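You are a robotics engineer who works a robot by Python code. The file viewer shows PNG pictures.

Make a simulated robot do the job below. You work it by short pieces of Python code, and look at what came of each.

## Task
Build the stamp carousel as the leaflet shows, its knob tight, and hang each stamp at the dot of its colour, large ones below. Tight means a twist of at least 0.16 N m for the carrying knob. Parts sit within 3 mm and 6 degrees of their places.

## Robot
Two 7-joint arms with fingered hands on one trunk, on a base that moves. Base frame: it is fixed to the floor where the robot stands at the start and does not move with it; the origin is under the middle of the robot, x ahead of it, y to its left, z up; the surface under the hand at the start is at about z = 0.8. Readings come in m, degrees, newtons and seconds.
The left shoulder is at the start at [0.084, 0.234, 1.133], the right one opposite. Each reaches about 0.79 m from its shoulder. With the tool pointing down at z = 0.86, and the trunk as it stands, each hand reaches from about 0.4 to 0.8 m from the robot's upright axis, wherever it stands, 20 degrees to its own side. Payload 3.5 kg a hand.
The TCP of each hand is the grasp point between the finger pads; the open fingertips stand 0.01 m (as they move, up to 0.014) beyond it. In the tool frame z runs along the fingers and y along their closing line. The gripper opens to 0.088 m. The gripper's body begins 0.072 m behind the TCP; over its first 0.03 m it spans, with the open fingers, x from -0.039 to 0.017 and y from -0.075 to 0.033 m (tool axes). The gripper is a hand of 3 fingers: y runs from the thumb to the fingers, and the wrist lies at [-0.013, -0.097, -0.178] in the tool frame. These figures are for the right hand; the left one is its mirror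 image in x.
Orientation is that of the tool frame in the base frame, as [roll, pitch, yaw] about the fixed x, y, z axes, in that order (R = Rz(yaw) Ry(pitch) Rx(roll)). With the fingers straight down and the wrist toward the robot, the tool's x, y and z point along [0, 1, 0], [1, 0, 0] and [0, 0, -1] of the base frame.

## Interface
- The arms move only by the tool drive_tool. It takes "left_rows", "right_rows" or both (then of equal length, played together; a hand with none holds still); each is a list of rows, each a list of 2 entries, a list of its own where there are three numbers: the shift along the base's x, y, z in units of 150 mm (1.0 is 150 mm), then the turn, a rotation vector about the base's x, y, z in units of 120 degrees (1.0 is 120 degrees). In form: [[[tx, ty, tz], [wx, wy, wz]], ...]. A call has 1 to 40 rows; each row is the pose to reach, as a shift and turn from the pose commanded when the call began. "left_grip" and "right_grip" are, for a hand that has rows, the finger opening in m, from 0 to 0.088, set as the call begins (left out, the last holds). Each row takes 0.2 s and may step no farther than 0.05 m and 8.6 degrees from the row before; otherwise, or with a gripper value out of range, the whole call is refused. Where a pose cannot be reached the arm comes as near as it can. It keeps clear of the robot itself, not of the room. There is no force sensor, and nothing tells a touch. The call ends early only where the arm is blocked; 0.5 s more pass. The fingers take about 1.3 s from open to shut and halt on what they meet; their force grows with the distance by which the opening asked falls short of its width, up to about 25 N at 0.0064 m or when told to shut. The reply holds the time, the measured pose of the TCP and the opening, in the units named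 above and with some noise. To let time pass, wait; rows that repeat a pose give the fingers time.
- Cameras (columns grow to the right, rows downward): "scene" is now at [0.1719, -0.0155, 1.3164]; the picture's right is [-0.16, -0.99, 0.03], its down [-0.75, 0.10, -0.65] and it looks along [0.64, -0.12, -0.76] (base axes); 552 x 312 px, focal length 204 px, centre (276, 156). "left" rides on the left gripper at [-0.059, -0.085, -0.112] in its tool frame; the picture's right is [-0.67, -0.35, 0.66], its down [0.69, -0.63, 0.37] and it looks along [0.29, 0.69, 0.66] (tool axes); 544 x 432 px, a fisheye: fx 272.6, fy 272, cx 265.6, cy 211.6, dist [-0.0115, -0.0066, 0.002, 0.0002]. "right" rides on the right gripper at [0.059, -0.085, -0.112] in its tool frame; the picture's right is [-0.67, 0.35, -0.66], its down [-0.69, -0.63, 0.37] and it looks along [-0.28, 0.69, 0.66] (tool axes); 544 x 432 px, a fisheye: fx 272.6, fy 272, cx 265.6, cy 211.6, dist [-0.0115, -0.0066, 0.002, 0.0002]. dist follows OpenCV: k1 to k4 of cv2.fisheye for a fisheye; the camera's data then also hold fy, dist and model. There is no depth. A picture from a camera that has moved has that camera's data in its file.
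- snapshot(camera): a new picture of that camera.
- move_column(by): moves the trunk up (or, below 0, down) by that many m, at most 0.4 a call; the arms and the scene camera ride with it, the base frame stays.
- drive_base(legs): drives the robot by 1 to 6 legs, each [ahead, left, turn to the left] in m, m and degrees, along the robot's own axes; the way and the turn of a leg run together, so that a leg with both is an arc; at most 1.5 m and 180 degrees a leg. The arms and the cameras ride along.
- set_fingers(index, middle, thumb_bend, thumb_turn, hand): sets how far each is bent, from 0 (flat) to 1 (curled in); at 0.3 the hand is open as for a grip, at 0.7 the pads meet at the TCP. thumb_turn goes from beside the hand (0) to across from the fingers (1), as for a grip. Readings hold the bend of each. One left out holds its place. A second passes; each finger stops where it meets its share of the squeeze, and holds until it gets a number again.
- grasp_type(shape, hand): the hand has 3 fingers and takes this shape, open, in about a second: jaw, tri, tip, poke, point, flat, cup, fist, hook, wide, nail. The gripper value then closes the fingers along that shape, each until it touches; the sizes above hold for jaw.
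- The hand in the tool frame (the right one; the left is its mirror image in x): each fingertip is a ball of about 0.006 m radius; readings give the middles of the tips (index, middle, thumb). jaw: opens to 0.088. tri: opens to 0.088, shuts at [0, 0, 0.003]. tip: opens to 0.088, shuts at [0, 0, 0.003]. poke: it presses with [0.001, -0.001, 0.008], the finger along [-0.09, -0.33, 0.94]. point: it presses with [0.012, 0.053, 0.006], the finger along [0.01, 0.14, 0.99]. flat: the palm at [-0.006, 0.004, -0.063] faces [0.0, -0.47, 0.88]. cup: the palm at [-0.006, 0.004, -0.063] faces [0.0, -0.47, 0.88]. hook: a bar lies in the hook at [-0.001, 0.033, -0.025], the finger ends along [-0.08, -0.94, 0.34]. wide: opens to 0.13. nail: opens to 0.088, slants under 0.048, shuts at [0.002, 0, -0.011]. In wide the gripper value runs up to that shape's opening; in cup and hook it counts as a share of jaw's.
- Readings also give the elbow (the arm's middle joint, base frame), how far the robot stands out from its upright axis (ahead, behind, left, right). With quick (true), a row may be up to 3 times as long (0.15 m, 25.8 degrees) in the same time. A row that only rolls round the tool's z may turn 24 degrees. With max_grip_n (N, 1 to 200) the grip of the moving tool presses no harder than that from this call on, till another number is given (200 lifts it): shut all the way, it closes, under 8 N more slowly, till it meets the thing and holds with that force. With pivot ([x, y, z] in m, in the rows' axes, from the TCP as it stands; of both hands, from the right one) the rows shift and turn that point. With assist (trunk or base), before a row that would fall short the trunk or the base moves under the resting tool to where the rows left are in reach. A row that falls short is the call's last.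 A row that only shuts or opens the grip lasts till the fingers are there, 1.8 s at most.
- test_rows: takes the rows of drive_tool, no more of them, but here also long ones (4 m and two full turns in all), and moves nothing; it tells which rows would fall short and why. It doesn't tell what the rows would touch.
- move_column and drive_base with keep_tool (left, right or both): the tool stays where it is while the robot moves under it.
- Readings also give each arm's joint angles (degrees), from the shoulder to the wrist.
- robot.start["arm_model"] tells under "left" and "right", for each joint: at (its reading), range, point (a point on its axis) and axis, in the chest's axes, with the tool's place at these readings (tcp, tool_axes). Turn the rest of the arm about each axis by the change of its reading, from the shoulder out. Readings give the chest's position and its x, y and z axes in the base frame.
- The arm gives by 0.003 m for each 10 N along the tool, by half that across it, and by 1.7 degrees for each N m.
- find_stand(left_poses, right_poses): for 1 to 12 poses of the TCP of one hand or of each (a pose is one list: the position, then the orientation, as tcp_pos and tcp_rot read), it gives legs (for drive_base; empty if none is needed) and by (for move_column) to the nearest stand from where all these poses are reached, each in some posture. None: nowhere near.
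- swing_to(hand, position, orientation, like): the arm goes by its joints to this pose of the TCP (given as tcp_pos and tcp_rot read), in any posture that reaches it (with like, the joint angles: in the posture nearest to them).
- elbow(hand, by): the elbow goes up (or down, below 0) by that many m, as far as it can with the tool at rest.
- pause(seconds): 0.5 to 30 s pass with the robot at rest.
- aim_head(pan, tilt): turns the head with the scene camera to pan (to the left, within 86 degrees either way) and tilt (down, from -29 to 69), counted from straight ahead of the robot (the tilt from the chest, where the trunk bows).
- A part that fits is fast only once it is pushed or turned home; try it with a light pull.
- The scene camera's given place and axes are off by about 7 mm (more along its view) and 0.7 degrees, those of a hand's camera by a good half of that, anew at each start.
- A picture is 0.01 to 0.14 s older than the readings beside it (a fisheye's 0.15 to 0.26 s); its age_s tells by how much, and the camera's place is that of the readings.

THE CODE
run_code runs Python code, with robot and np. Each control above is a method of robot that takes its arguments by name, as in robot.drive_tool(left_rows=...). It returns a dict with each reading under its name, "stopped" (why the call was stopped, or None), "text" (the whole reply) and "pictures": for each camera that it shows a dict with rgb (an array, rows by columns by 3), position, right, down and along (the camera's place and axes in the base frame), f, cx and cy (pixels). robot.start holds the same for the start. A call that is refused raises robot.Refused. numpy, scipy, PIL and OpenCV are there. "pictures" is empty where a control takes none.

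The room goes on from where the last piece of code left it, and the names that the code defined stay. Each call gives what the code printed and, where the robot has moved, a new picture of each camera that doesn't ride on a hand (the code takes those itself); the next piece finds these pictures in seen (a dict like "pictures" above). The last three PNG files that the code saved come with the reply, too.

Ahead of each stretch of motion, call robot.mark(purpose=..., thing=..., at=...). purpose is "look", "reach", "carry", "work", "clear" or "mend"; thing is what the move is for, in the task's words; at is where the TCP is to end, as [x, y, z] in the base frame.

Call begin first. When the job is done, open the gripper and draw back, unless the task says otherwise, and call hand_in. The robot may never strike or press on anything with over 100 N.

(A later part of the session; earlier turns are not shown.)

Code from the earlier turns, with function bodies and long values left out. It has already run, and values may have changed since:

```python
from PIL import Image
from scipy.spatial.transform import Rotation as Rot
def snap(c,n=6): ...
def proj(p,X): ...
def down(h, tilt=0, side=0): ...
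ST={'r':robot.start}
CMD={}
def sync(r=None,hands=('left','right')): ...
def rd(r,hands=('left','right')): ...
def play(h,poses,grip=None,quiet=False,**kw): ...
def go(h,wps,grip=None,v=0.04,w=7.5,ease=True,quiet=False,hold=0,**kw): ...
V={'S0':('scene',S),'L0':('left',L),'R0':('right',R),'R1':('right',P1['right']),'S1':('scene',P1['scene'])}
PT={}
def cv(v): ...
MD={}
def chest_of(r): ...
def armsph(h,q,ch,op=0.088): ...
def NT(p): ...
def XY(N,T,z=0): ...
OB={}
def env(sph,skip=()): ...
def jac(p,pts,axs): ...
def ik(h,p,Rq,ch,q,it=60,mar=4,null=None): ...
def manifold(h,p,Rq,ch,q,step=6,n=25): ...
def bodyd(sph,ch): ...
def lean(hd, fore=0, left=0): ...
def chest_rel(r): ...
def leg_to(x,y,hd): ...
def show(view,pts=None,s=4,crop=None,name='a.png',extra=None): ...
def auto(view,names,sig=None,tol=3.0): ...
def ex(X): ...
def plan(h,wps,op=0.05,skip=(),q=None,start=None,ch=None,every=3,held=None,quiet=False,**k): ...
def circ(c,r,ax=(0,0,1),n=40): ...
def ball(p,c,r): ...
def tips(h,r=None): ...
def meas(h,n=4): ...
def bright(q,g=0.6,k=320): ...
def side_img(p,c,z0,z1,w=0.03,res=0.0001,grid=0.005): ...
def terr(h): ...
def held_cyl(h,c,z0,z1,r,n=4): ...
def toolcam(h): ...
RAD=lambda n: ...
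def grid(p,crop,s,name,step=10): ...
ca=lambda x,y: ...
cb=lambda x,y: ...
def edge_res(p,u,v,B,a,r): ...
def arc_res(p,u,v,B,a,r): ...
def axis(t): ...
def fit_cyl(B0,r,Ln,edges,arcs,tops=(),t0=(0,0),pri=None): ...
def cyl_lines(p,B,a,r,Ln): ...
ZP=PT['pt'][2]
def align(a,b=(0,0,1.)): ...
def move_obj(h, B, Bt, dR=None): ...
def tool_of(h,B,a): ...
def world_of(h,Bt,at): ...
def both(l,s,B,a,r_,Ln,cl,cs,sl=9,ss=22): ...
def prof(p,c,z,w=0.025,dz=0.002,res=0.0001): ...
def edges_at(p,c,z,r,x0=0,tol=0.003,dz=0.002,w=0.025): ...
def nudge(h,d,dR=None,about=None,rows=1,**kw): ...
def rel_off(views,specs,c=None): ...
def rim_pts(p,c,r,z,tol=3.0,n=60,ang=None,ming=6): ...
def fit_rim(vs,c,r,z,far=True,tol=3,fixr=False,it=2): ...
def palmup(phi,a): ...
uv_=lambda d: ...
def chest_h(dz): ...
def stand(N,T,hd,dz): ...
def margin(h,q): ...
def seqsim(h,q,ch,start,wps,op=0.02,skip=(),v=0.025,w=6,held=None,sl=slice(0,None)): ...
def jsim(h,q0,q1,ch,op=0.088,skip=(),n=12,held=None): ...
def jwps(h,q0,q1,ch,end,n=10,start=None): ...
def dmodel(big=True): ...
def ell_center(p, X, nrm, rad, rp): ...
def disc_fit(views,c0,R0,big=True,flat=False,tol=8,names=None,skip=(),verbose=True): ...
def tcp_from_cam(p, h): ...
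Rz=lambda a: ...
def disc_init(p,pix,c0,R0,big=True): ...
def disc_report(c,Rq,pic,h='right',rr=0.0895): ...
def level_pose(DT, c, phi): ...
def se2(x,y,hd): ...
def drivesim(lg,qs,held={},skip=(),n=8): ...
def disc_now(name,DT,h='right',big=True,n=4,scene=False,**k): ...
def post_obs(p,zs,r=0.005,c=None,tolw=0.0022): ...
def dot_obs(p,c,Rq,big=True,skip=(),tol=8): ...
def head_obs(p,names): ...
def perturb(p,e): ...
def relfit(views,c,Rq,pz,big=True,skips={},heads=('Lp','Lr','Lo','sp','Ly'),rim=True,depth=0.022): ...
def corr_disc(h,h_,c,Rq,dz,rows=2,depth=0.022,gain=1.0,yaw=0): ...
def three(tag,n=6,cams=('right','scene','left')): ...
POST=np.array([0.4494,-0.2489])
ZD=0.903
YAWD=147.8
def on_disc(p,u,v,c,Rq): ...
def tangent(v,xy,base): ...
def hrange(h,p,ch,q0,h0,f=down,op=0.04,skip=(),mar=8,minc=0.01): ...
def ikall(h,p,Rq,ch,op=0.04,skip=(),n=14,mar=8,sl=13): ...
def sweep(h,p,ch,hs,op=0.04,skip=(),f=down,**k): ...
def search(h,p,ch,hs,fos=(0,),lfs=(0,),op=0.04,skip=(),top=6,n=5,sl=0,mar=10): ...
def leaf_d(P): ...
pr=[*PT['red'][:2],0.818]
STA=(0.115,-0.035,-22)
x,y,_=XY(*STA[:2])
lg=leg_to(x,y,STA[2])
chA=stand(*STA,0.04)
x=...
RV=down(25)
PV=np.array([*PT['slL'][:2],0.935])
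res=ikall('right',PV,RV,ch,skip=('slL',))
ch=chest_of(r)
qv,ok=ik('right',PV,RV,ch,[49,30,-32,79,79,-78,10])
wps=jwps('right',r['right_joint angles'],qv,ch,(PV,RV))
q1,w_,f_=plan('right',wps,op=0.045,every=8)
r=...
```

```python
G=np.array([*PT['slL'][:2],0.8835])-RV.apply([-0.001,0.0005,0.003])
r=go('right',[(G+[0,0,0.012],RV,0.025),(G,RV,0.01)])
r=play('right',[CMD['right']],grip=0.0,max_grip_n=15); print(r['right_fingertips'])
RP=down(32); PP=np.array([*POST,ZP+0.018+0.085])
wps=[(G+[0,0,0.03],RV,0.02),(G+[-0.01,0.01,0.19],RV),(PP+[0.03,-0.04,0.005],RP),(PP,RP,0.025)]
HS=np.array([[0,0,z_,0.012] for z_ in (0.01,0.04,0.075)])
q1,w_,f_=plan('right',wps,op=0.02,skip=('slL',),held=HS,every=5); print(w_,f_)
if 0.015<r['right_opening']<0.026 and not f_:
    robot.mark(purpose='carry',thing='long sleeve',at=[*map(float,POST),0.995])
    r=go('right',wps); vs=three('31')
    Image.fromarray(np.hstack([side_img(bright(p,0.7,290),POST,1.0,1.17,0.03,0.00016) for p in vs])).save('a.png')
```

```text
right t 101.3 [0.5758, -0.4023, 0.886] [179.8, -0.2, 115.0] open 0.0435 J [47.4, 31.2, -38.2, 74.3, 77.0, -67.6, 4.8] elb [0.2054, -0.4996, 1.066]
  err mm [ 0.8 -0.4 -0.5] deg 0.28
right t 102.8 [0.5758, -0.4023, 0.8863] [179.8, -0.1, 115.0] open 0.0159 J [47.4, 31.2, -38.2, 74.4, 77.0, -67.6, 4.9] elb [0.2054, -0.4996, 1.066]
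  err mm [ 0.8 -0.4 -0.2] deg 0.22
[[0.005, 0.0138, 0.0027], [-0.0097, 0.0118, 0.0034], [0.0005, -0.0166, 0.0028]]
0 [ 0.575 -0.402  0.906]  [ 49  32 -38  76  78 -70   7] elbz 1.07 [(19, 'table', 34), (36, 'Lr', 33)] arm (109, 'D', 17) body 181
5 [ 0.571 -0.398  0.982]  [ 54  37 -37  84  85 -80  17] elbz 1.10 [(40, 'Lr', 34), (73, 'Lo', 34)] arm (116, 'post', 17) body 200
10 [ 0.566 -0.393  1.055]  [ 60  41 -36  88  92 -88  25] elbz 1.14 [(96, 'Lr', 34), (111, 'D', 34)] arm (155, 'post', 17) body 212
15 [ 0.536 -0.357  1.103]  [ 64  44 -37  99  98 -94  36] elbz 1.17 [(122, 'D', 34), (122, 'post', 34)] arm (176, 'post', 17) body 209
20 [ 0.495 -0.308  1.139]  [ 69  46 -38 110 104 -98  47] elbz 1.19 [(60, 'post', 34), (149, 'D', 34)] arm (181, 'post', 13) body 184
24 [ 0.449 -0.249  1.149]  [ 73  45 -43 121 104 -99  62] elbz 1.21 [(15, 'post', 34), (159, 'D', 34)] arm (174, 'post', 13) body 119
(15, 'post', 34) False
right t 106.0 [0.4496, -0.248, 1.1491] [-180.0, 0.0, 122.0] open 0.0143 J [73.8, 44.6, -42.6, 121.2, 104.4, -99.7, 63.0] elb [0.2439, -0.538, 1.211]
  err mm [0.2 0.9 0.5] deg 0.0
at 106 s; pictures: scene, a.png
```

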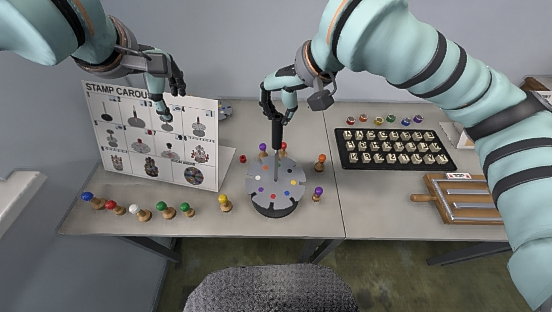

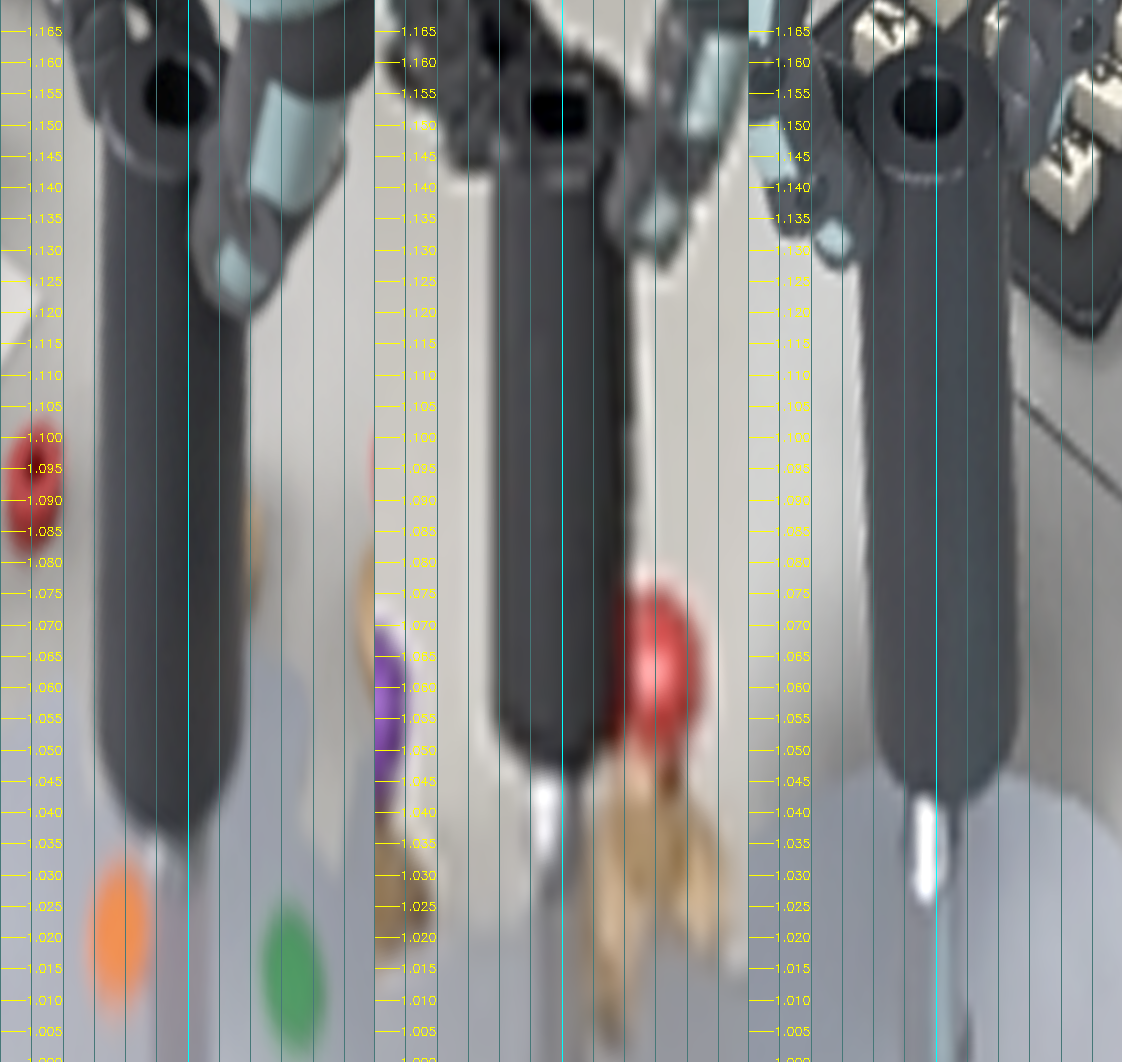

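```python
def line_off(p,zs,r,zref,tolw=0.002,dz=0.002,c=None,x0=0,tol=0.004):
    c=POST if c is None else c; Z=[];X=[]
    for z in zs:
        ed,e=edges_at(p,c,z,r,x0=x0,tol=tol,dz=dz)
        if abs((ed[1]-ed[0])/1000-2*r)<tolw: Z.append(z);X.append(ed.mean())
    Z=np.array(Z);X=np.array(X)
    return Z,X,e
def sleeve_off(vs,zs,zref,zp,r=0.012,w=None):
    A=[];b=[];bt=[]
    for p in vs:
        Z,X,e=line_off(p,zs,r,zref); Zp,Xp,_=line_off(p,zp,0.005,zref,dz=0.004,tol=0.003)
        cD,RD_=disc_fit([p],[*POST,ZD],Rz(YAWD),flat=True,skip=('Dc',),verbose=False); 
        d=cD-p['position']; cz=p['position']+d*(ZD-p['position'][2])/d[2]; xd=(cz[:2]-POST)@e[:2]*1000
        k=np.polyfit(Z-zref,X,1) if len(Z)>2 else (np.nan,np.nan)
        print('obj',np.round(X,1),'at ref %.2f slope %.1f deg'%(k[1],np.degrees(k[0]/1000)),'| post',np.round(Xp,1),'disc %.2f'%xd,'e',e[:2])
        xp=np.median(np.r_[Xp,xd]); A.append(e[:2]); b.append(xp-k[1]); bt.append(k[0]/1000)
    A=np.array(A);b=np.array(b);bt=np.array(bt); m=~np.isnan(b); W=np.array(w or [1]*len(b))[m]
    d=np.linalg.lstsq(A[m]*W[:,None],b[m]*W,rcond=None)[0]; t=np.linalg.lstsq(A[m]*W[:,None],bt[m]*W,rcond=None)[0]
    print('move mm',d,'res',np.round(A[m]@d-b[m],2),'lean deg',np.degrees(t)); return d/1000,axis(t)
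d,a=sleeve_off(vs,np.arange(1.068,1.12,0.006),1.063,np.arange(1.02,0.93,-0.012),w=[1,0.7,1])
```

```text
obj [-2.8 -1.7 -2.7 -2.6 -2.5 -2.5 -2.4 -2.3 -2.3] at ref -2.51 slope 0.2 deg | post [-1.4 -1.2 -1.1 -1.1 -1.  -1.2 -1.1 -1.1] disc -1.78 e [-0.0545 -0.9985]
obj [ 0.  -0.1 -0.1 -0.1  0.4  0.3  0.3  0.2  0.1] at ref -0.08 slope 0.4 deg | post [ 0.9  1.   0.1  0.4  0.  -0.1 -0.1] disc -0.31 e [-0.4331 -0.9014]
obj [ 1.2  1.   0.8  0.9  0.6  0.3  0.2  0.2 -0.1] at ref 1.37 slope -1.5 deg | post [ 0.1 -1.6 -1.1 -1.1 -0.9 -1.4 -1.2] disc -0.72 e [-0.9726 -0.2323]
move mm [ 2.9192 -1.5506] res [ 0.01 -0.03  0.01] lean deg [ 1.5749 -0.5233]
at 106 s; pictures: none, as the robot has not moved
```

```python
r=nudge('right',[d[0],d[1],-0.012],align(a),about=[*(POST-d),1.063],rows=3)
vs=three('32')
d,a=sleeve_off(vs,np.arange(1.056,1.11,0.006),1.051,np.arange(1.01,0.93,-0.012),w=[1,0.7,1])
Image.fromarray(np.hstack([side_img(bright(p,0.7,290),POST,1.0,1.17,0.03,0.00016) for p in vs])).save('a.png')
```

```text
right t 107.0 [0.4504, -0.2494, 1.1369] [178.8, 0.8, 122.1] open 0.0143 J [71.4, 44.5, -42.8, 122.7, 100.7, -98.6, 62.1] elb [0.2391, -0.5401, 1.2009]
  err mm [0.4 0.3 0.2] deg 0.51
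obj [-0.1 -0.2  0.   0.2  0.3  0.4  0.4  0.5  0.6] at ref -0.23 slope 0.9 deg | post [0.  0.1 0.1 0.1 0.2 0.2 0.2] disc -0.44 e [-0.0322 -0.9995]
obj [0.3 0.5 0.3 0.2 0.3 0.8 0.7 0.8 0.7 0.6] at ref 0.26 slope 0.5 deg | post [1.3 0.5 1.8 0.6 0.5 0.4] disc -0.43 e [-0.4321 -0.9018]
obj [-1.6 -1.7 -1.7 -1.8 -1.7 -1.6 -1.5 -1.4 -1.3 -1.3] at ref -1.82 slope 0.5 deg | post [-0.3 -1.  -1.  -0.8 -1.1] disc -0.75 e [-0.9724 -0.2332]
move mm [-0.8374 -0.2346] res [-0.11  0.29 -0.06] lean deg [-0.2289 -0.7803]
at 107 s; pictures: scene, a.png
```

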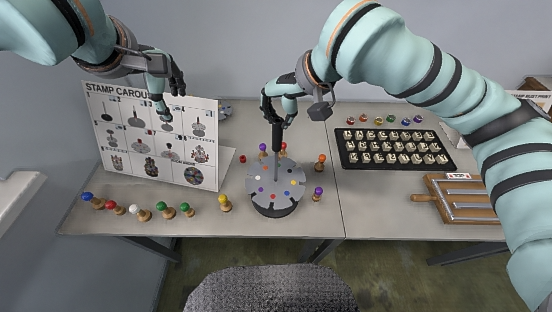

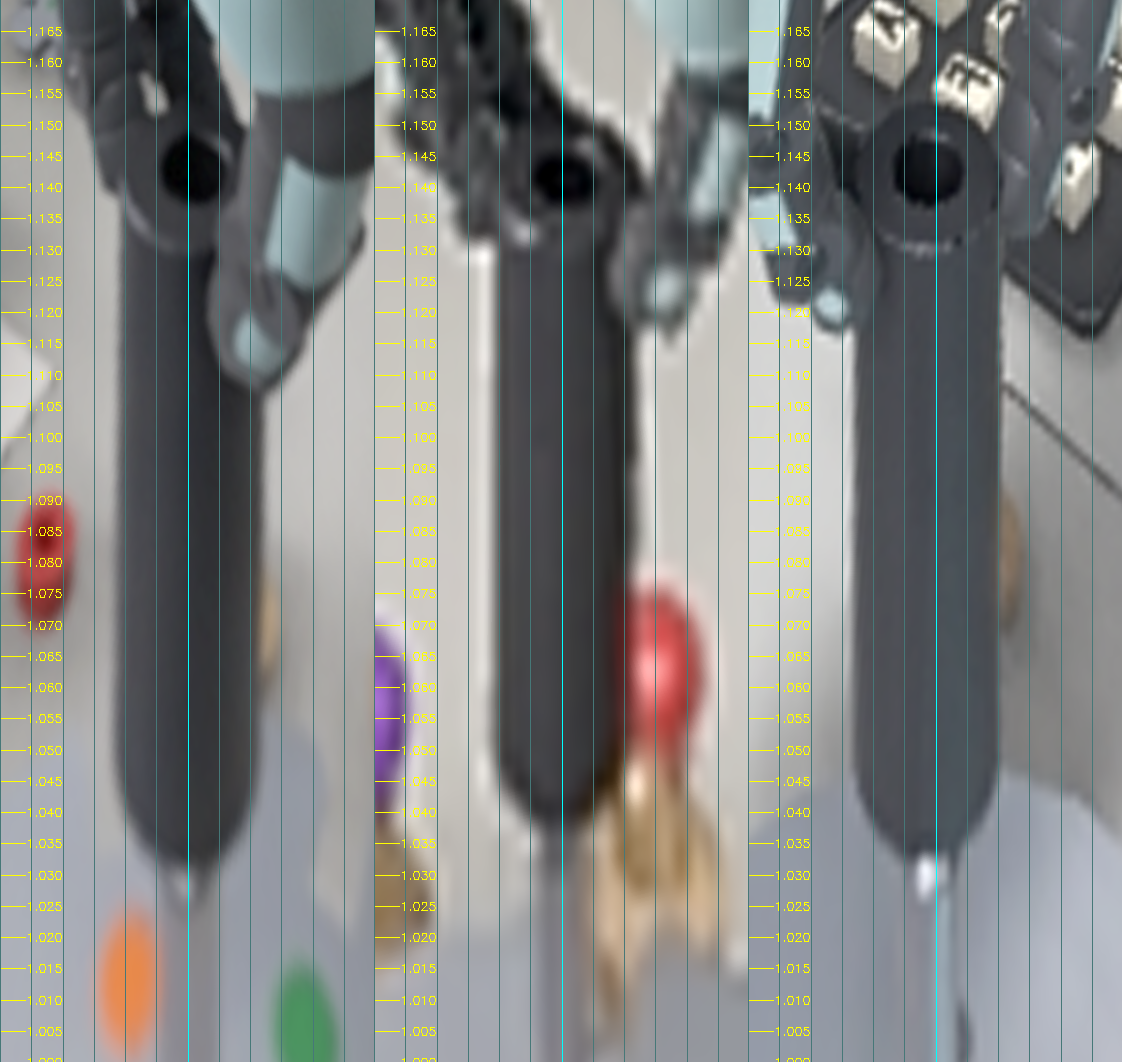

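```python
p0,Rh=CMD['right']
r=play('right',[(p0+[d[0],d[1],-z_],Rh) for z_ in (0.001,0.004,0.008,0.013,0.02,0.028)]); print(r['right_fingertips'])
vs=three('33',n=3)
Image.fromarray(np.hstack([side_img(bright(p,0.7,290),POST,0.97,1.14,0.03,0.00016) for p in vs])).save('a.png')
```

```text
right t 109.3 [0.4498, -0.25, 1.1098] [178.8, 0.8, 122.1] open 0.0143 J [67.3, 43.9, -44.1, 124.0, 95.8, -96.8, 60.8] elb [0.2371, -0.5432, 1.1788]
  err mm [ 0.7 -0.1  1.1] deg 0.51
[[0.005, 0.0138, 0.0027], [-0.0104, 0.0113, 0.0046], [0.0008, -0.0141, 0.0028]]
at 109 s; pictures: scene, a.png
```

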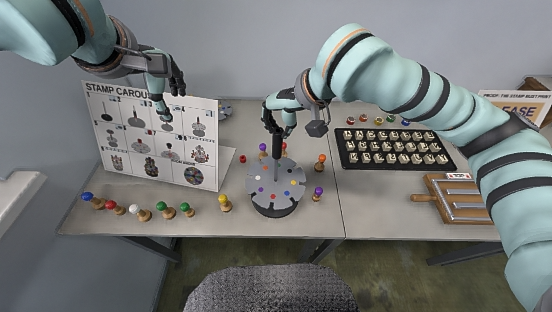

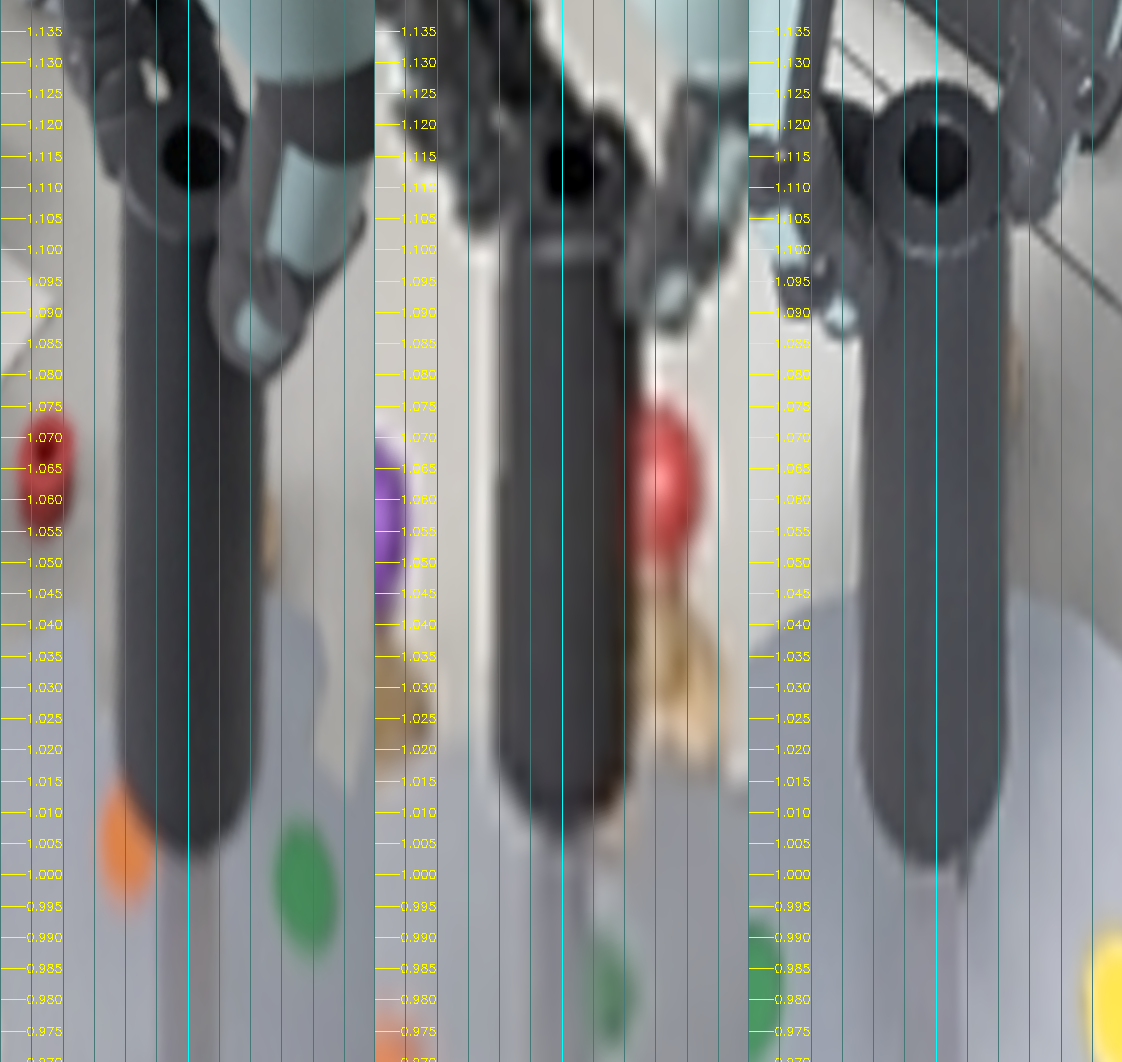

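```python
p0,Rh=CMD['right']; Rh2=Rot.from_rotvec((down(32)*Rh.inv()).as_rotvec()*0.6)*Rh
wps=[([p0[0],p0[1],1.012],Rh2,0.02),([p0[0],p0[1],0.999],Rh2,0.008)]
q1,w_,f_=plan('right',wps,op=0.02,skip=('slL','post'),every=4)
r=go('right',wps); vs=three('34',n=4)
Image.fromarray(np.hstack([side_img(bright(p,0.7,290),POST,0.88,1.11,0.05,0.0002) for p in vs])).save('a.png')
```

```text
0 [ 0.449 -0.25   1.09 ]  [ 64  43 -45 124  92 -96  59] elbz 1.16 [(178, 'D', 2), (189, 'leaf', 4)] arm (242, 'leaf', 13) body 120
4 [ 0.449 -0.25   1.016]  [ 54  40 -48 122  80 -90  53] elbz 1.11 [(104, 'D', 2), (127, 'slS', 2)] arm (185, 'D', 13) body 126
6 [ 0.449 -0.25   0.999]  [ 51  39 -49 121  77 -89  51] elbz 1.10 [(87, 'D', 2), (110, 'slS', 2)] arm (168, 'D', 13) body 127
right t 111.3 [0.4488, -0.2492, 0.9991] [179.6, 0.7, 122.1] open 0.0142 J [51.3, 38.9, -48.4, 121.9, 77.2, -90.0, 51.3] elb [0.1999, -0.5281, 1.0933]
  err mm [-0.3  0.7  0.1] deg 0.22
at 111 s; pictures: scene, a.png
```

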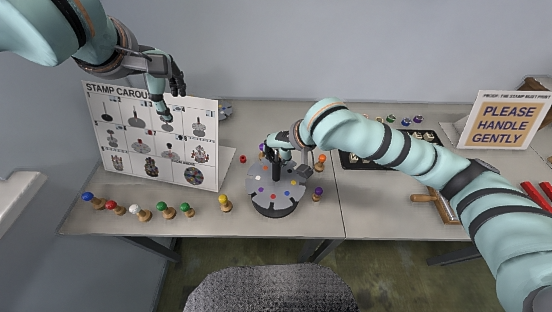

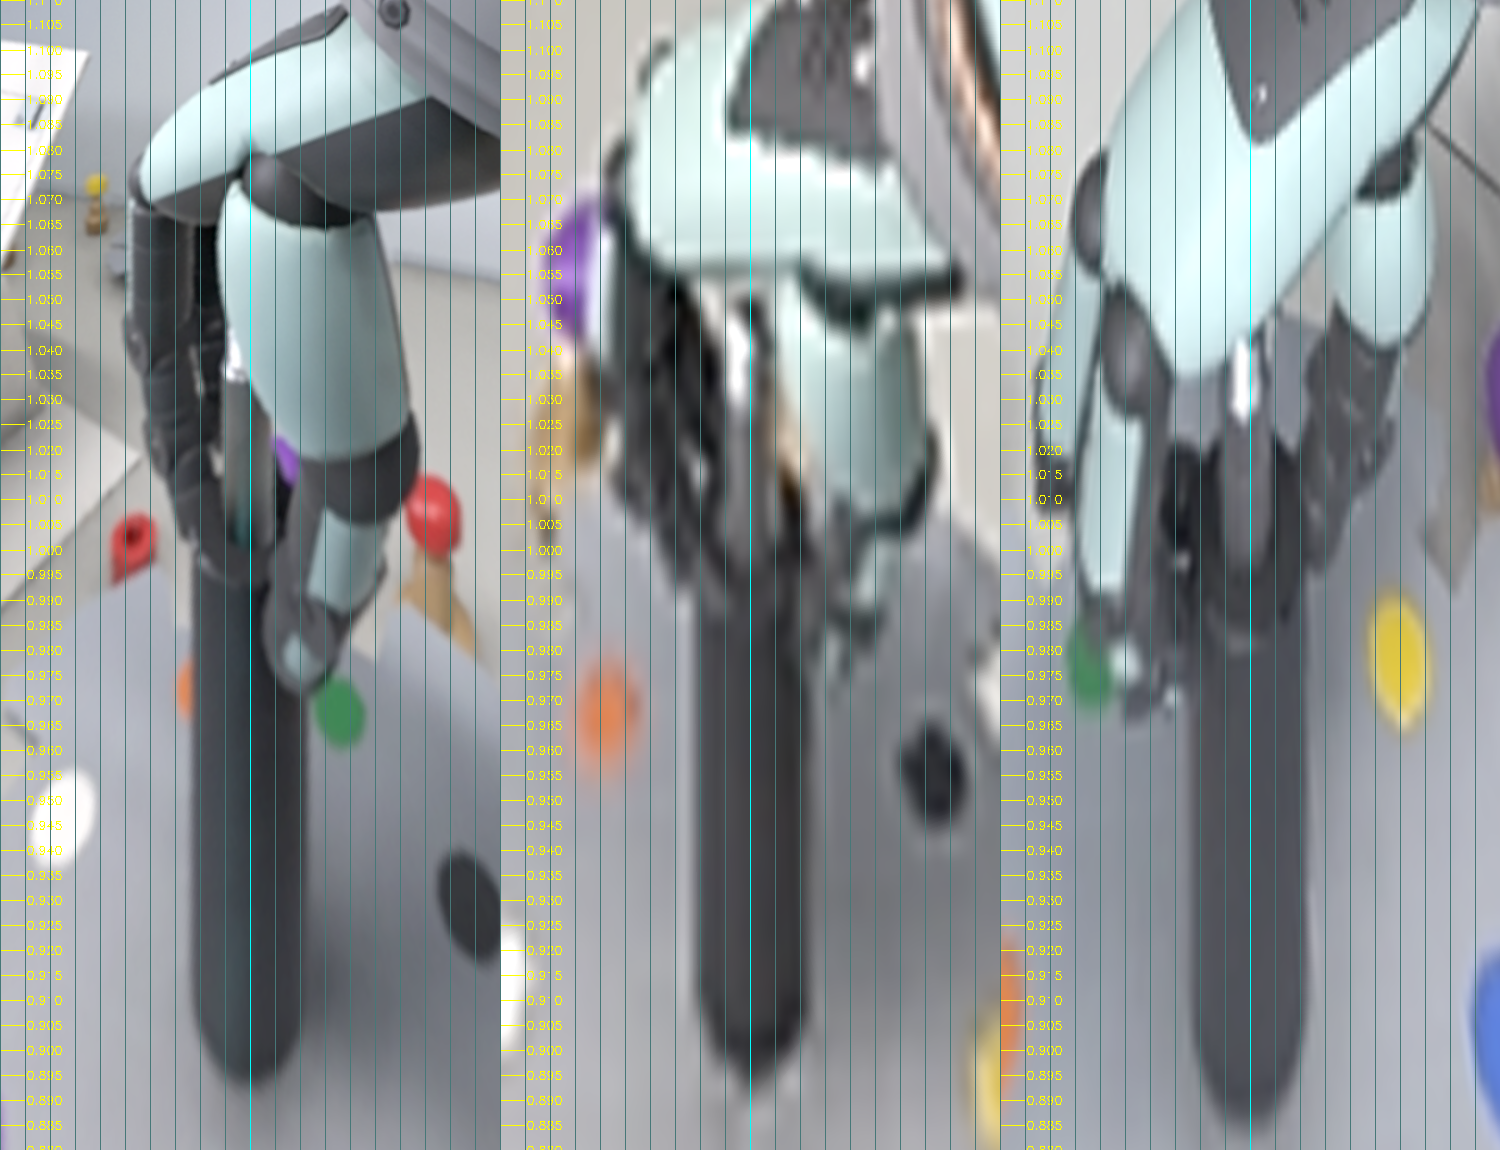

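```python
r=nudge('right',[0,0,-0.006],rows=2)
r=play('right',[CMD['right']],grip=0.042)
OB['slL']=(POST,.012,.9,.993)
def ikany(h,p,Rq,ch,op=0.04,skip=(),n=30,mar=8,sl=13):
    res=[]; rg=MD[h]['rng']; r_=np.random.default_rng(2)
    for i in range(n):
        s_=np.array([r_.uniform(20,130),r_.uniform(10,100),r_.uniform(-130,-10),r_.uniform(40,120),r_.uniform(-150,150),r_.uniform(-150,150),r_.uniform(-160,160)])
        q,ok=ik(h,np.array(p),Rq,ch,s_,mar=mar,it=80)
        if not ok or any(np.abs(q-x[1]).max()<14 for x in res): continue
        for qq in manifold(h,np.array(p),Rq,ch,q,step=10,n=14):
            if margin(h,qq)<mar-0.1: continue
            sp=armsph(h,qq,ch,op); e=env(sp,skip); c_,nm=min((v[sl:].min(),k) for k,v in e.items()); b=bodyd(sp,ch)
            res.append((min(c_,b),qq,nm if c_<b else 'body'))
    res.sort(key=lambda x:-x[0]); return res
chB=stand(0.17,0.29,-88,0.11)
for nm,p_,hh,sk in [('pick',[*PT['dc'][:2],0.815],-34,('d','table')),('post',[*POST,1.07],28,('post',))]:
    res=ikany('left',p_,down(hh),chB,op=0.13,skip=sk); res=[x for x in res if x[0]>0.015]; print(nm,len(res))
    for x in sorted(res,key=lambda x:(np.sign(x[1][5]),x[1][2]))[::max(1,len(res)//12)]: print('  ',int(x[0]*1000),np.round(x[1]).astype(int),x[2])
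```

```text
right t 112.0 [0.4506, -0.2497, 0.9932] [179.6, 0.7, 122.1] open 0.0141 J [50.6, 38.7, -48.7, 121.5, 76.2, -89.3, 50.6] elb [0.1989, -0.5267, 1.0927]
  err mm [1.5 0.2 0.2] deg 0.22
right t 113.4 [0.4499, -0.2499, 0.9935] [179.6, 0.7, 122.1] open 0.04 J [50.5, 38.7, -48.7, 121.5, 76.2, -89.3, 50.6] elb [0.1989, -0.5267, 1.0927]
  err mm [0.8 0.  0.5] deg 0.22
pick 9
   27 [  75   77 -138   80   35  -28  147] leaf
   25 [  72   79 -131   80   37  -30  142] leaf
   23 [  68   81 -125   81   40  -31  137] leaf
   20 [  63   82 -117   81   42  -33  132] leaf
   17 [  58   83 -110   81   43  -35  128] leaf
   15 [  53   84 -103   81   45  -36  125] leaf
   21 [  65   82 -120   81 -156   32  -63] leaf
   19 [  60   83 -113   81 -155   34  -68] leaf
   16 [  56   84 -106   81 -154   36  -72] leaf
post 12
   149 [ 130   26 -137   88  -74   99  -46] slL
   149 [ 127   29 -132   88  -81  103  -45] slL
   149 [ 124   32 -127   88  -87  108  -44] slL
   149 [ 121   34 -122   88  -93  113  -44] slL
   149 [ 118   36 -117   89  -99  117  -45] slL
   149 [ 115   37 -112   89 -105  122  -46] slL
   149 [ 112   38 -107   89 -112  128  -48] slL
   149 [ 109   39 -103   89 -118  133  -50] slL
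   149 [ 106   40  -99   89 -124  138  -52] slL
   149 [ 103   40  -95   89 -130  143  -55] slL
   149 [ 101   40  -91   89 -136  149  -59] slL
   149 [  98   40  -88   89 -143  154  -63] slL
at 113 s; pictures: scene
```

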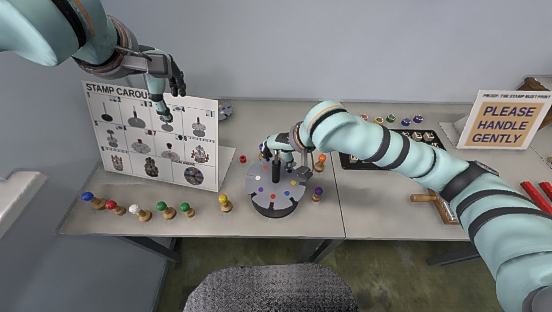

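```python
p0,Rh=CMD['right']; RK=down(55); tipk=np.array([0.001,-0.001,0.002])
a0=YAWD+45; dial=lambda a,r_=0.0905,z=0.8995: np.array([*POST,z])+r_*uv_(a)-RK.apply(tipk)
wps=[(p0+[0,0,0.072],Rh,0.03),(dial(a0,0.07,1.075),down(45)),(dial(a0,0.104,0.99),RK)]
w2=[(dial(a0,0.104),RK),(dial(a0),RK)]+[(dial(a0+x_),RK) for x_ in range(10,121,10)]
q1,w_,f_=plan('right',wps+w2,op=0.03,skip=('slL','post','D'),every=5); print(w_,f_)
q1,w_,f_=plan('right',w2,op=0.01,skip=('D',),start=wps[-1],q=q1,quiet=True); print(w_,f_)
robot.mark(purpose='reach',thing='large disc',at=list(map(float,dial(a0))))
r=go('right',wps)
r=robot.grasp_type(shape='poke',hand='right'); rd(r,('right',)); print(r['right_fingertips'])
vs=three('35',n=4); cD,RD_=disc_fit(vs,[*POST,ZD],Rz(YAWD),skip=('Dc',))
Image.fromarray(np.hstack([side_img(bright(p,0.7,290),POST,0.88,1.06,0.03,0.0002) for p in vs])).save('a.png')
```

```text
0 [ 0.449 -0.25   1.023]  [ 54  40 -47 122  81 -92  53] elbz 1.11 [(134, 'slS', 2), (170, 'leaf', 4)] arm (215, 'slS', 13) body 126
5 [ 0.398 -0.261  1.074]  [ 57  48 -41 131  98 -93  48] elbz 1.15 [(186, 'slS', 1), (212, 'sp', 2)] arm (271, 'slS', 13) body 89
10 [ 0.361 -0.269  1.023]  [ 44  50 -40 135  95 -89  32] elbz 1.10 [(145, 'slS', 1), (164, 'sp', 2)] arm (231, 'slS', 13) body 72
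15 [ 0.349 -0.272  0.951]  [ 32  47 -42 132  86 -84  18] elbz 1.06 [(91, 'slS', 1), (105, 'sp', 2)] arm (168, 'sp', 13) body 71
20 [ 0.366 -0.279  0.902]  [ 28  44 -43 123  82 -79   7] elbz 1.04 [(51, 'slS', 1), (63, 'sp', 2)] arm (117, 'sp', 13) body 92
25 [ 0.415 -0.332  0.902]  [ 32  45 -39 110  91 -77  -5] elbz 1.05 [(28, 'sp', 2), (52, 'slS', 0)] arm (108, 'sp', 13) body 161
30 [ 0.488 -0.331  0.902]  [ 42  36 -41  93  94 -78 -11] elbz 1.06 [(56, 'Lr', 1), (61, 'slS', 0)] arm (105, 'Lo', 14) body 182
32 [ 0.512 -0.315  0.902]  [ 46  32 -42  87  93 -78 -11] elbz 1.06 [(41, 'Lr', 1), (60, 'Lp', 1)] arm (105, 'Lr', 13) body 173
(27, 'sp', 2) False
(31, 'sp', 2) True
right t 115.6 [0.3486, -0.2723, 0.9927] [180.0, -0.3, 144.9] open 0.0406 J [38.2, 50.2, -40.2, 135.3, 92.9, -86.5, 24.6] elb [0.1218, -0.5626, 1.0881]
  err mm [-0.8 -0.6  0.7] deg 0.32
right t 117.2 [0.3488, -0.2722, 0.9924] [180.0, -0.3, 144.9] open 0.0 J [38.2, 50.2, -40.2, 135.2, 92.8, -86.5, 24.7] elb [0.1209, -0.563, 1.0855]
[[0.0016, 0.0038, 0.0044], [-0.0085, -0.0029, -0.0369], [0.0105, -0.0002, -0.0315]]
disc [ 0.4495 -0.247   0.9059] normal deg [0.5 0.3] yaw 147.6 sd [0.2 0.2 0.3] [0.5 0.3 0.2] used 18 rms 0.49
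at 117 s; pictures: scene, a.png
```

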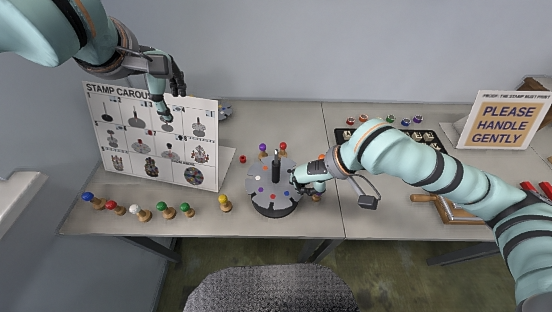

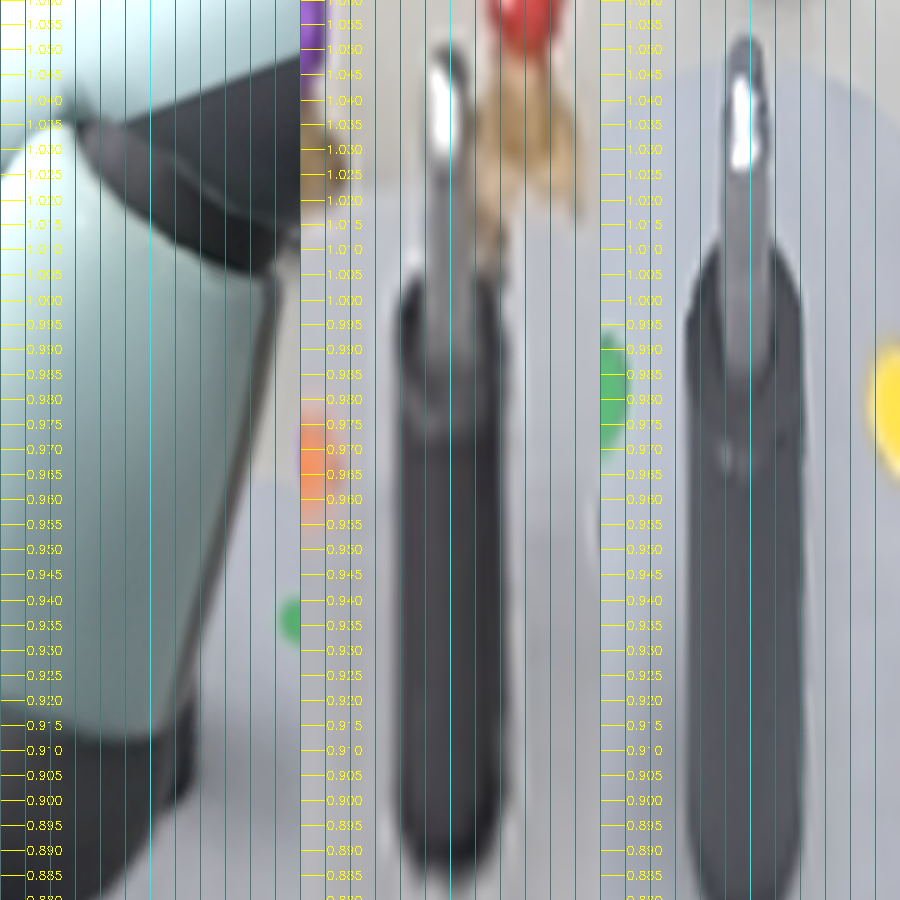

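```python
tipk=np.array([0.0016,0.0035,0.004]); POST=np.array([0.4496,-0.2486])
r=go('right',[(dial(a0,0.1,0.905),RK,0.03),(dial(a0,0.0905),RK,0.008)])
V['R36']=('right',snap('right',3)); V['L36']=('left',snap('left',3))
cD,RD_=disc_fit([cv('L36')],[*POST,ZD],Rz(YAWD),skip=('Dc',),flat=True)
tp=tips('right')[0]; print('tip r,az,z',np.hypot(*(tp[:2]-POST)),np.degrees(np.arctan2(*(tp[:2]-POST)[::-1]))%360,tp[2])
show('L36',{},s=6,crop=(330,130,544,330))
```

```text
right t 118.9 [0.3605, -0.2726, 0.9035] [180.0, -0.3, 144.9] open 0.0 J [28.0, 43.9, -43.7, 125.3, 80.5, -79.7, 10.3] elb [0.0918, -0.5346, 1.0332]
  err mm [-0.2 -0.2  0. ] deg 0.32
disc [ 0.4497 -0.2482  0.9036] normal deg [-0. -0.] yaw 147.7 sd [0.2 0.4 1.2] [0.1 0.1 0.2] used [(0, 'Dr'), (0, 'Db'), (0, 'Dy'), (0, 'Dg'), (0, 'Do'), (0, 'Dw'), (0, 'Dp')] rms 0.04
tip r,az,z 0.09645187838727008 194.42376674121394 0.9010183601427914
at 119 s; pictures: scene, a.png
```

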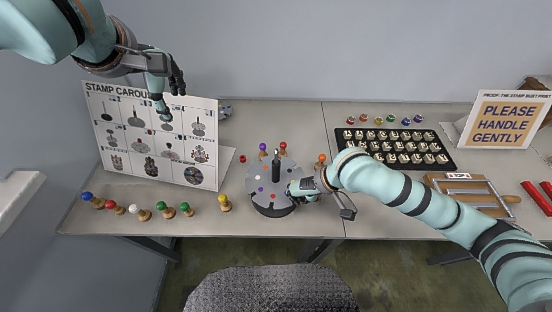

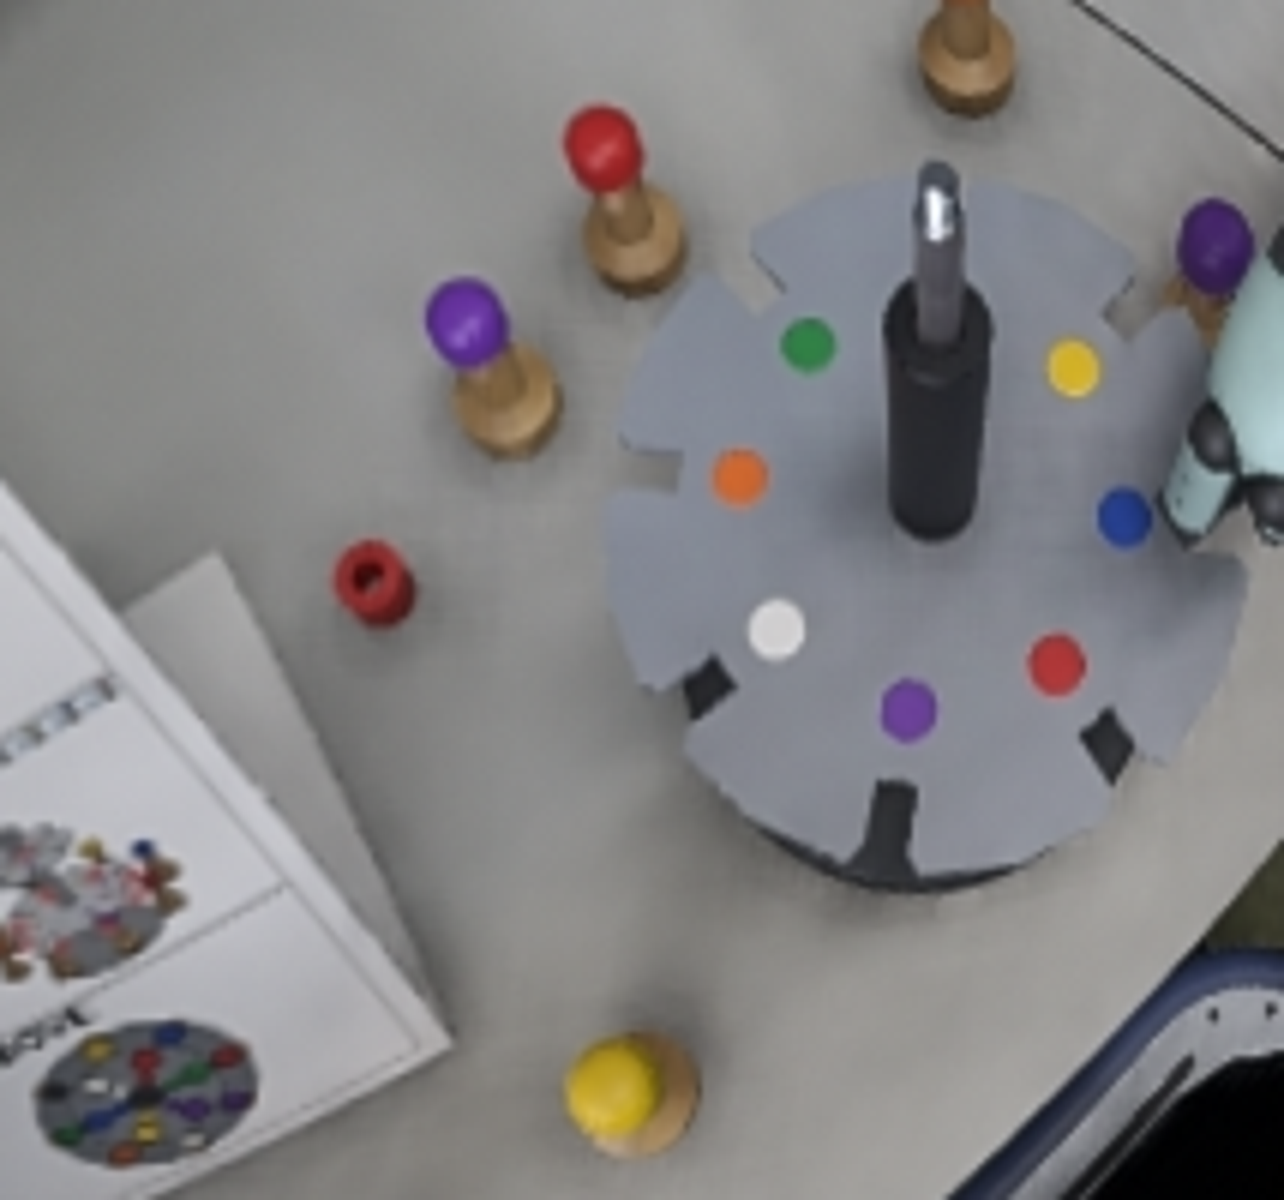

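```python
r=ST['r']
print(r['text'][:3000])
print(tips('right'))
import inspect
print(tipk,a0,YAWD,POST,ZD)
```

```text
t: 118.9
left_tcp_pos: [0.5116, -0.0789, 1.1907]
left_tcp_rot: [179.9, -0.3, 65.4]
left_opening: 0.0498
left_shape: jaw
left_bend: [0.47, 0.47, 0.48, 1.0]
left_fingertips: [[-0.0054, 0.0313, 0.0023], [0.0087, 0.0309, 0.0032], [-0.0003, -0.0323, 0.0023]]
left_joint angles: [105.8, 77.2, -73.5, 134.7, 109.9, -96.5, 110.2]
left_elbow: [0.4602, 0.2592, 1.3693]
right_tcp_pos: [0.3605, -0.2726, 0.9035]
right_tcp_rot: [180.0, -0.3, 144.9]
right_opening: 0.0
right_shape: poke
right_bend: [0.72, 0.93, 1.0, 1.0]
right_fingertips: [[0.0035, -0.0025, 0.0025], [-0.0077, -0.0029, -0.0397], [0.0053, -0.0032, -0.0333]]
right_joint angles: [28.0, 43.9, -43.7, 125.3, 80.5, -79.7, 10.3]
right_elbow: [0.0918, -0.5346, 1.0332]
right joints allow a turn about the tool's z of: [110.0, -250.0]
trunk travel left (down, up): [-0.309, 0.146]
robot x, y, heading: [0.0867, -0.081, -21.7]
stands out: [0.453, 0.263, 0.518, 0.495]
chest position: [0.0773, -0.0756, 1.232]
chest axes: [[0.9277, -0.3683, -0.0608], [0.369, 0.9294, -0.0001], [0.0565, -0.0223, 0.9982]]
head pan, tilt: [-3.0, 50.0]
[[ 0.3562 -0.2726  0.901 ]
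 [ 0.3653 -0.2795  0.9432]
 [ 0.3545 -0.2723  0.9368]]
[0.0016 0.0035 0.004 ] 192.8 147.8 [ 0.4496 -0.2486] 0.903
at 119 s; pictures: none, as the robot has not moved
```

```python
R_,S_,L_=three('d0',6)
tp=tips('right')[0]
pts={'tip':tp,'rim':circ(np.array([*POST,ZD]),0.0905,np.array([0,0,1.]),65)}
for k in range(8): pts['s%d'%k]=np.array([*POST,ZD])+0.085*uv_(YAWD+45*k)
u,v=proj(L_,np.array([*POST,ZD])); show(L_,pts,4,(int(u-110),int(v-100),int(u+110),int(v+100)),'a.png')
u,v=proj(S_,np.array([*POST,ZD])); show(S_,pts,6,(int(u-80),int(v-70),int(u+80),int(v+60)),'b.png')
show(R_,pts,2,None,'c.png')
```

```text
at 119 s; pictures: a.png, b.png, c.png
```

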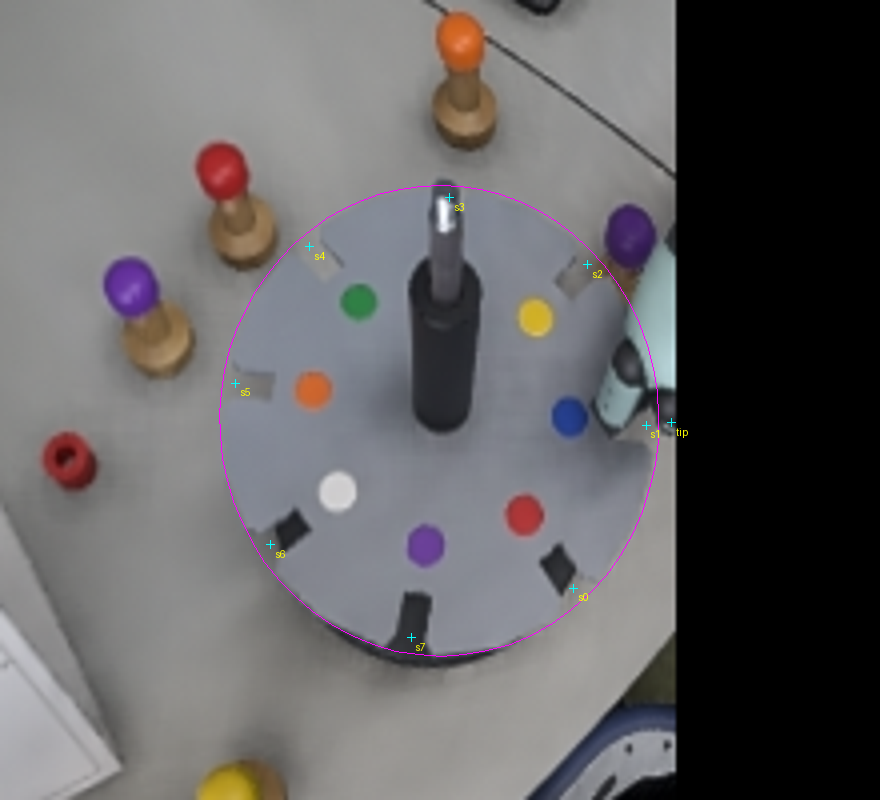

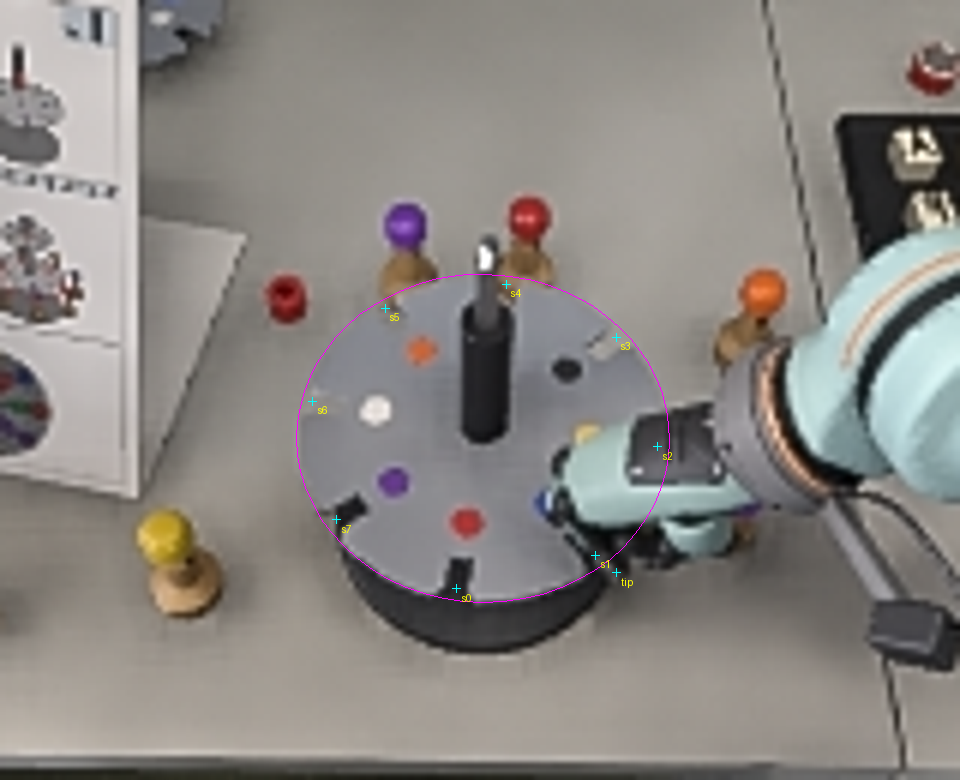

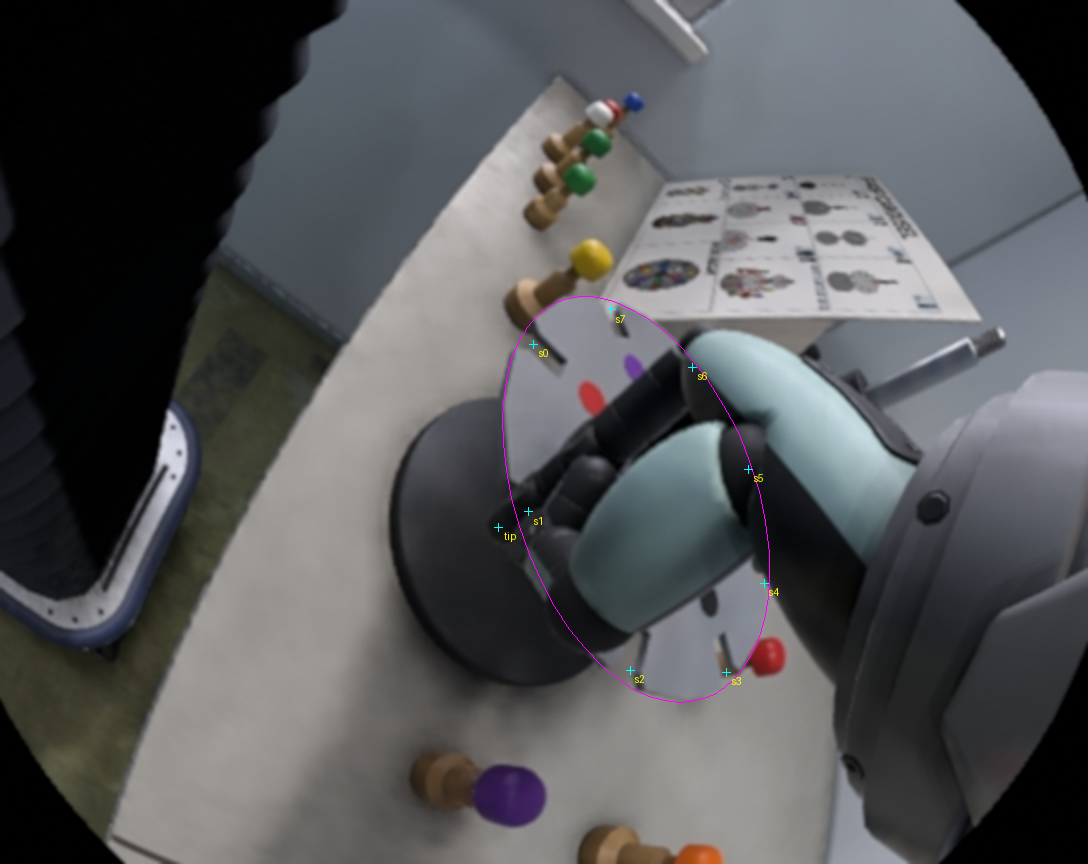

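```python
tipk=np.array([0.003,-0.0015,0.0025])
print(CMD['right'][0],dial(a0),dial(a0,0.0905,0.9005))
robot.mark(purpose='work',thing='large disc',at=[float(x) for x in dial(a0+120,0.0905,0.9005)])
poses=[(dial(a0+1,0.0925,0.9005),RK),(dial(a0+3,0.0905,0.9005),RK)]+[(dial(a0+a,0.0905,0.9005),RK) for a in (8,15,23,31,38,42)]
r=play('right',poses)
tp=tips('right')[0]; d=tp[:2]-POST; print(tp,np.hypot(*d),np.degrees(np.arctan2(d[1],d[0]))%360, r['right_fingertips'][0])
R_,S_,L_=three('d1',4)
c,Rq=disc_fit([L_,S_],np.array([*POST,ZD]),Rz(YAWD+40),big=True,flat=True,tol=14)
pts={'tip':tp,'rim':circ(np.array([*POST,ZD]),0.0905,np.array([0,0,1.]),65)}
for k in range(8): pts['s%d'%k]=np.array([*POST,ZD])+0.085*uv_(YAWD+40+45*k)
u,v=proj(L_,np.array([*POST,ZD])); show(L_,pts,4,(int(u-110),int(v-100),int(u+110),int(v+100)),'a.png')
u,v=proj(S_,np.array([*POST,ZD])); show(S_,pts,6,(int(u-80),int(v-70),int(u+80),int(v+60)),'b.png')
```

```text
[ 0.3607 -0.2724  0.9035] [ 0.3647 -0.2691  0.902 ] [ 0.3647 -0.2691  0.903 ]
right t 120.8 [0.4011, -0.3233, 0.9031] [180.0, -0.4, 144.9] open 0.0 J [31.1, 45.7, -39.7, 114.4, 89.9, -77.6, -1.7] elb [0.1039, -0.5483, 1.0508]
  err mm [ 0.3 -0.3  0.1] deg 0.41
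[ 0.3966 -0.3237  0.9013] 0.09190364502447462 234.81281135538129 [0.0034, -0.0029, 0.0018]
disc [ 0.4512 -0.2491  0.9012] normal deg [-0.  0.] yaw -174.3 sd [0.2 0.4 1.1] [0.1 0.1 0.2] used 15 rms 0.97
at 121 s; pictures: scene, a.png, b.png
```

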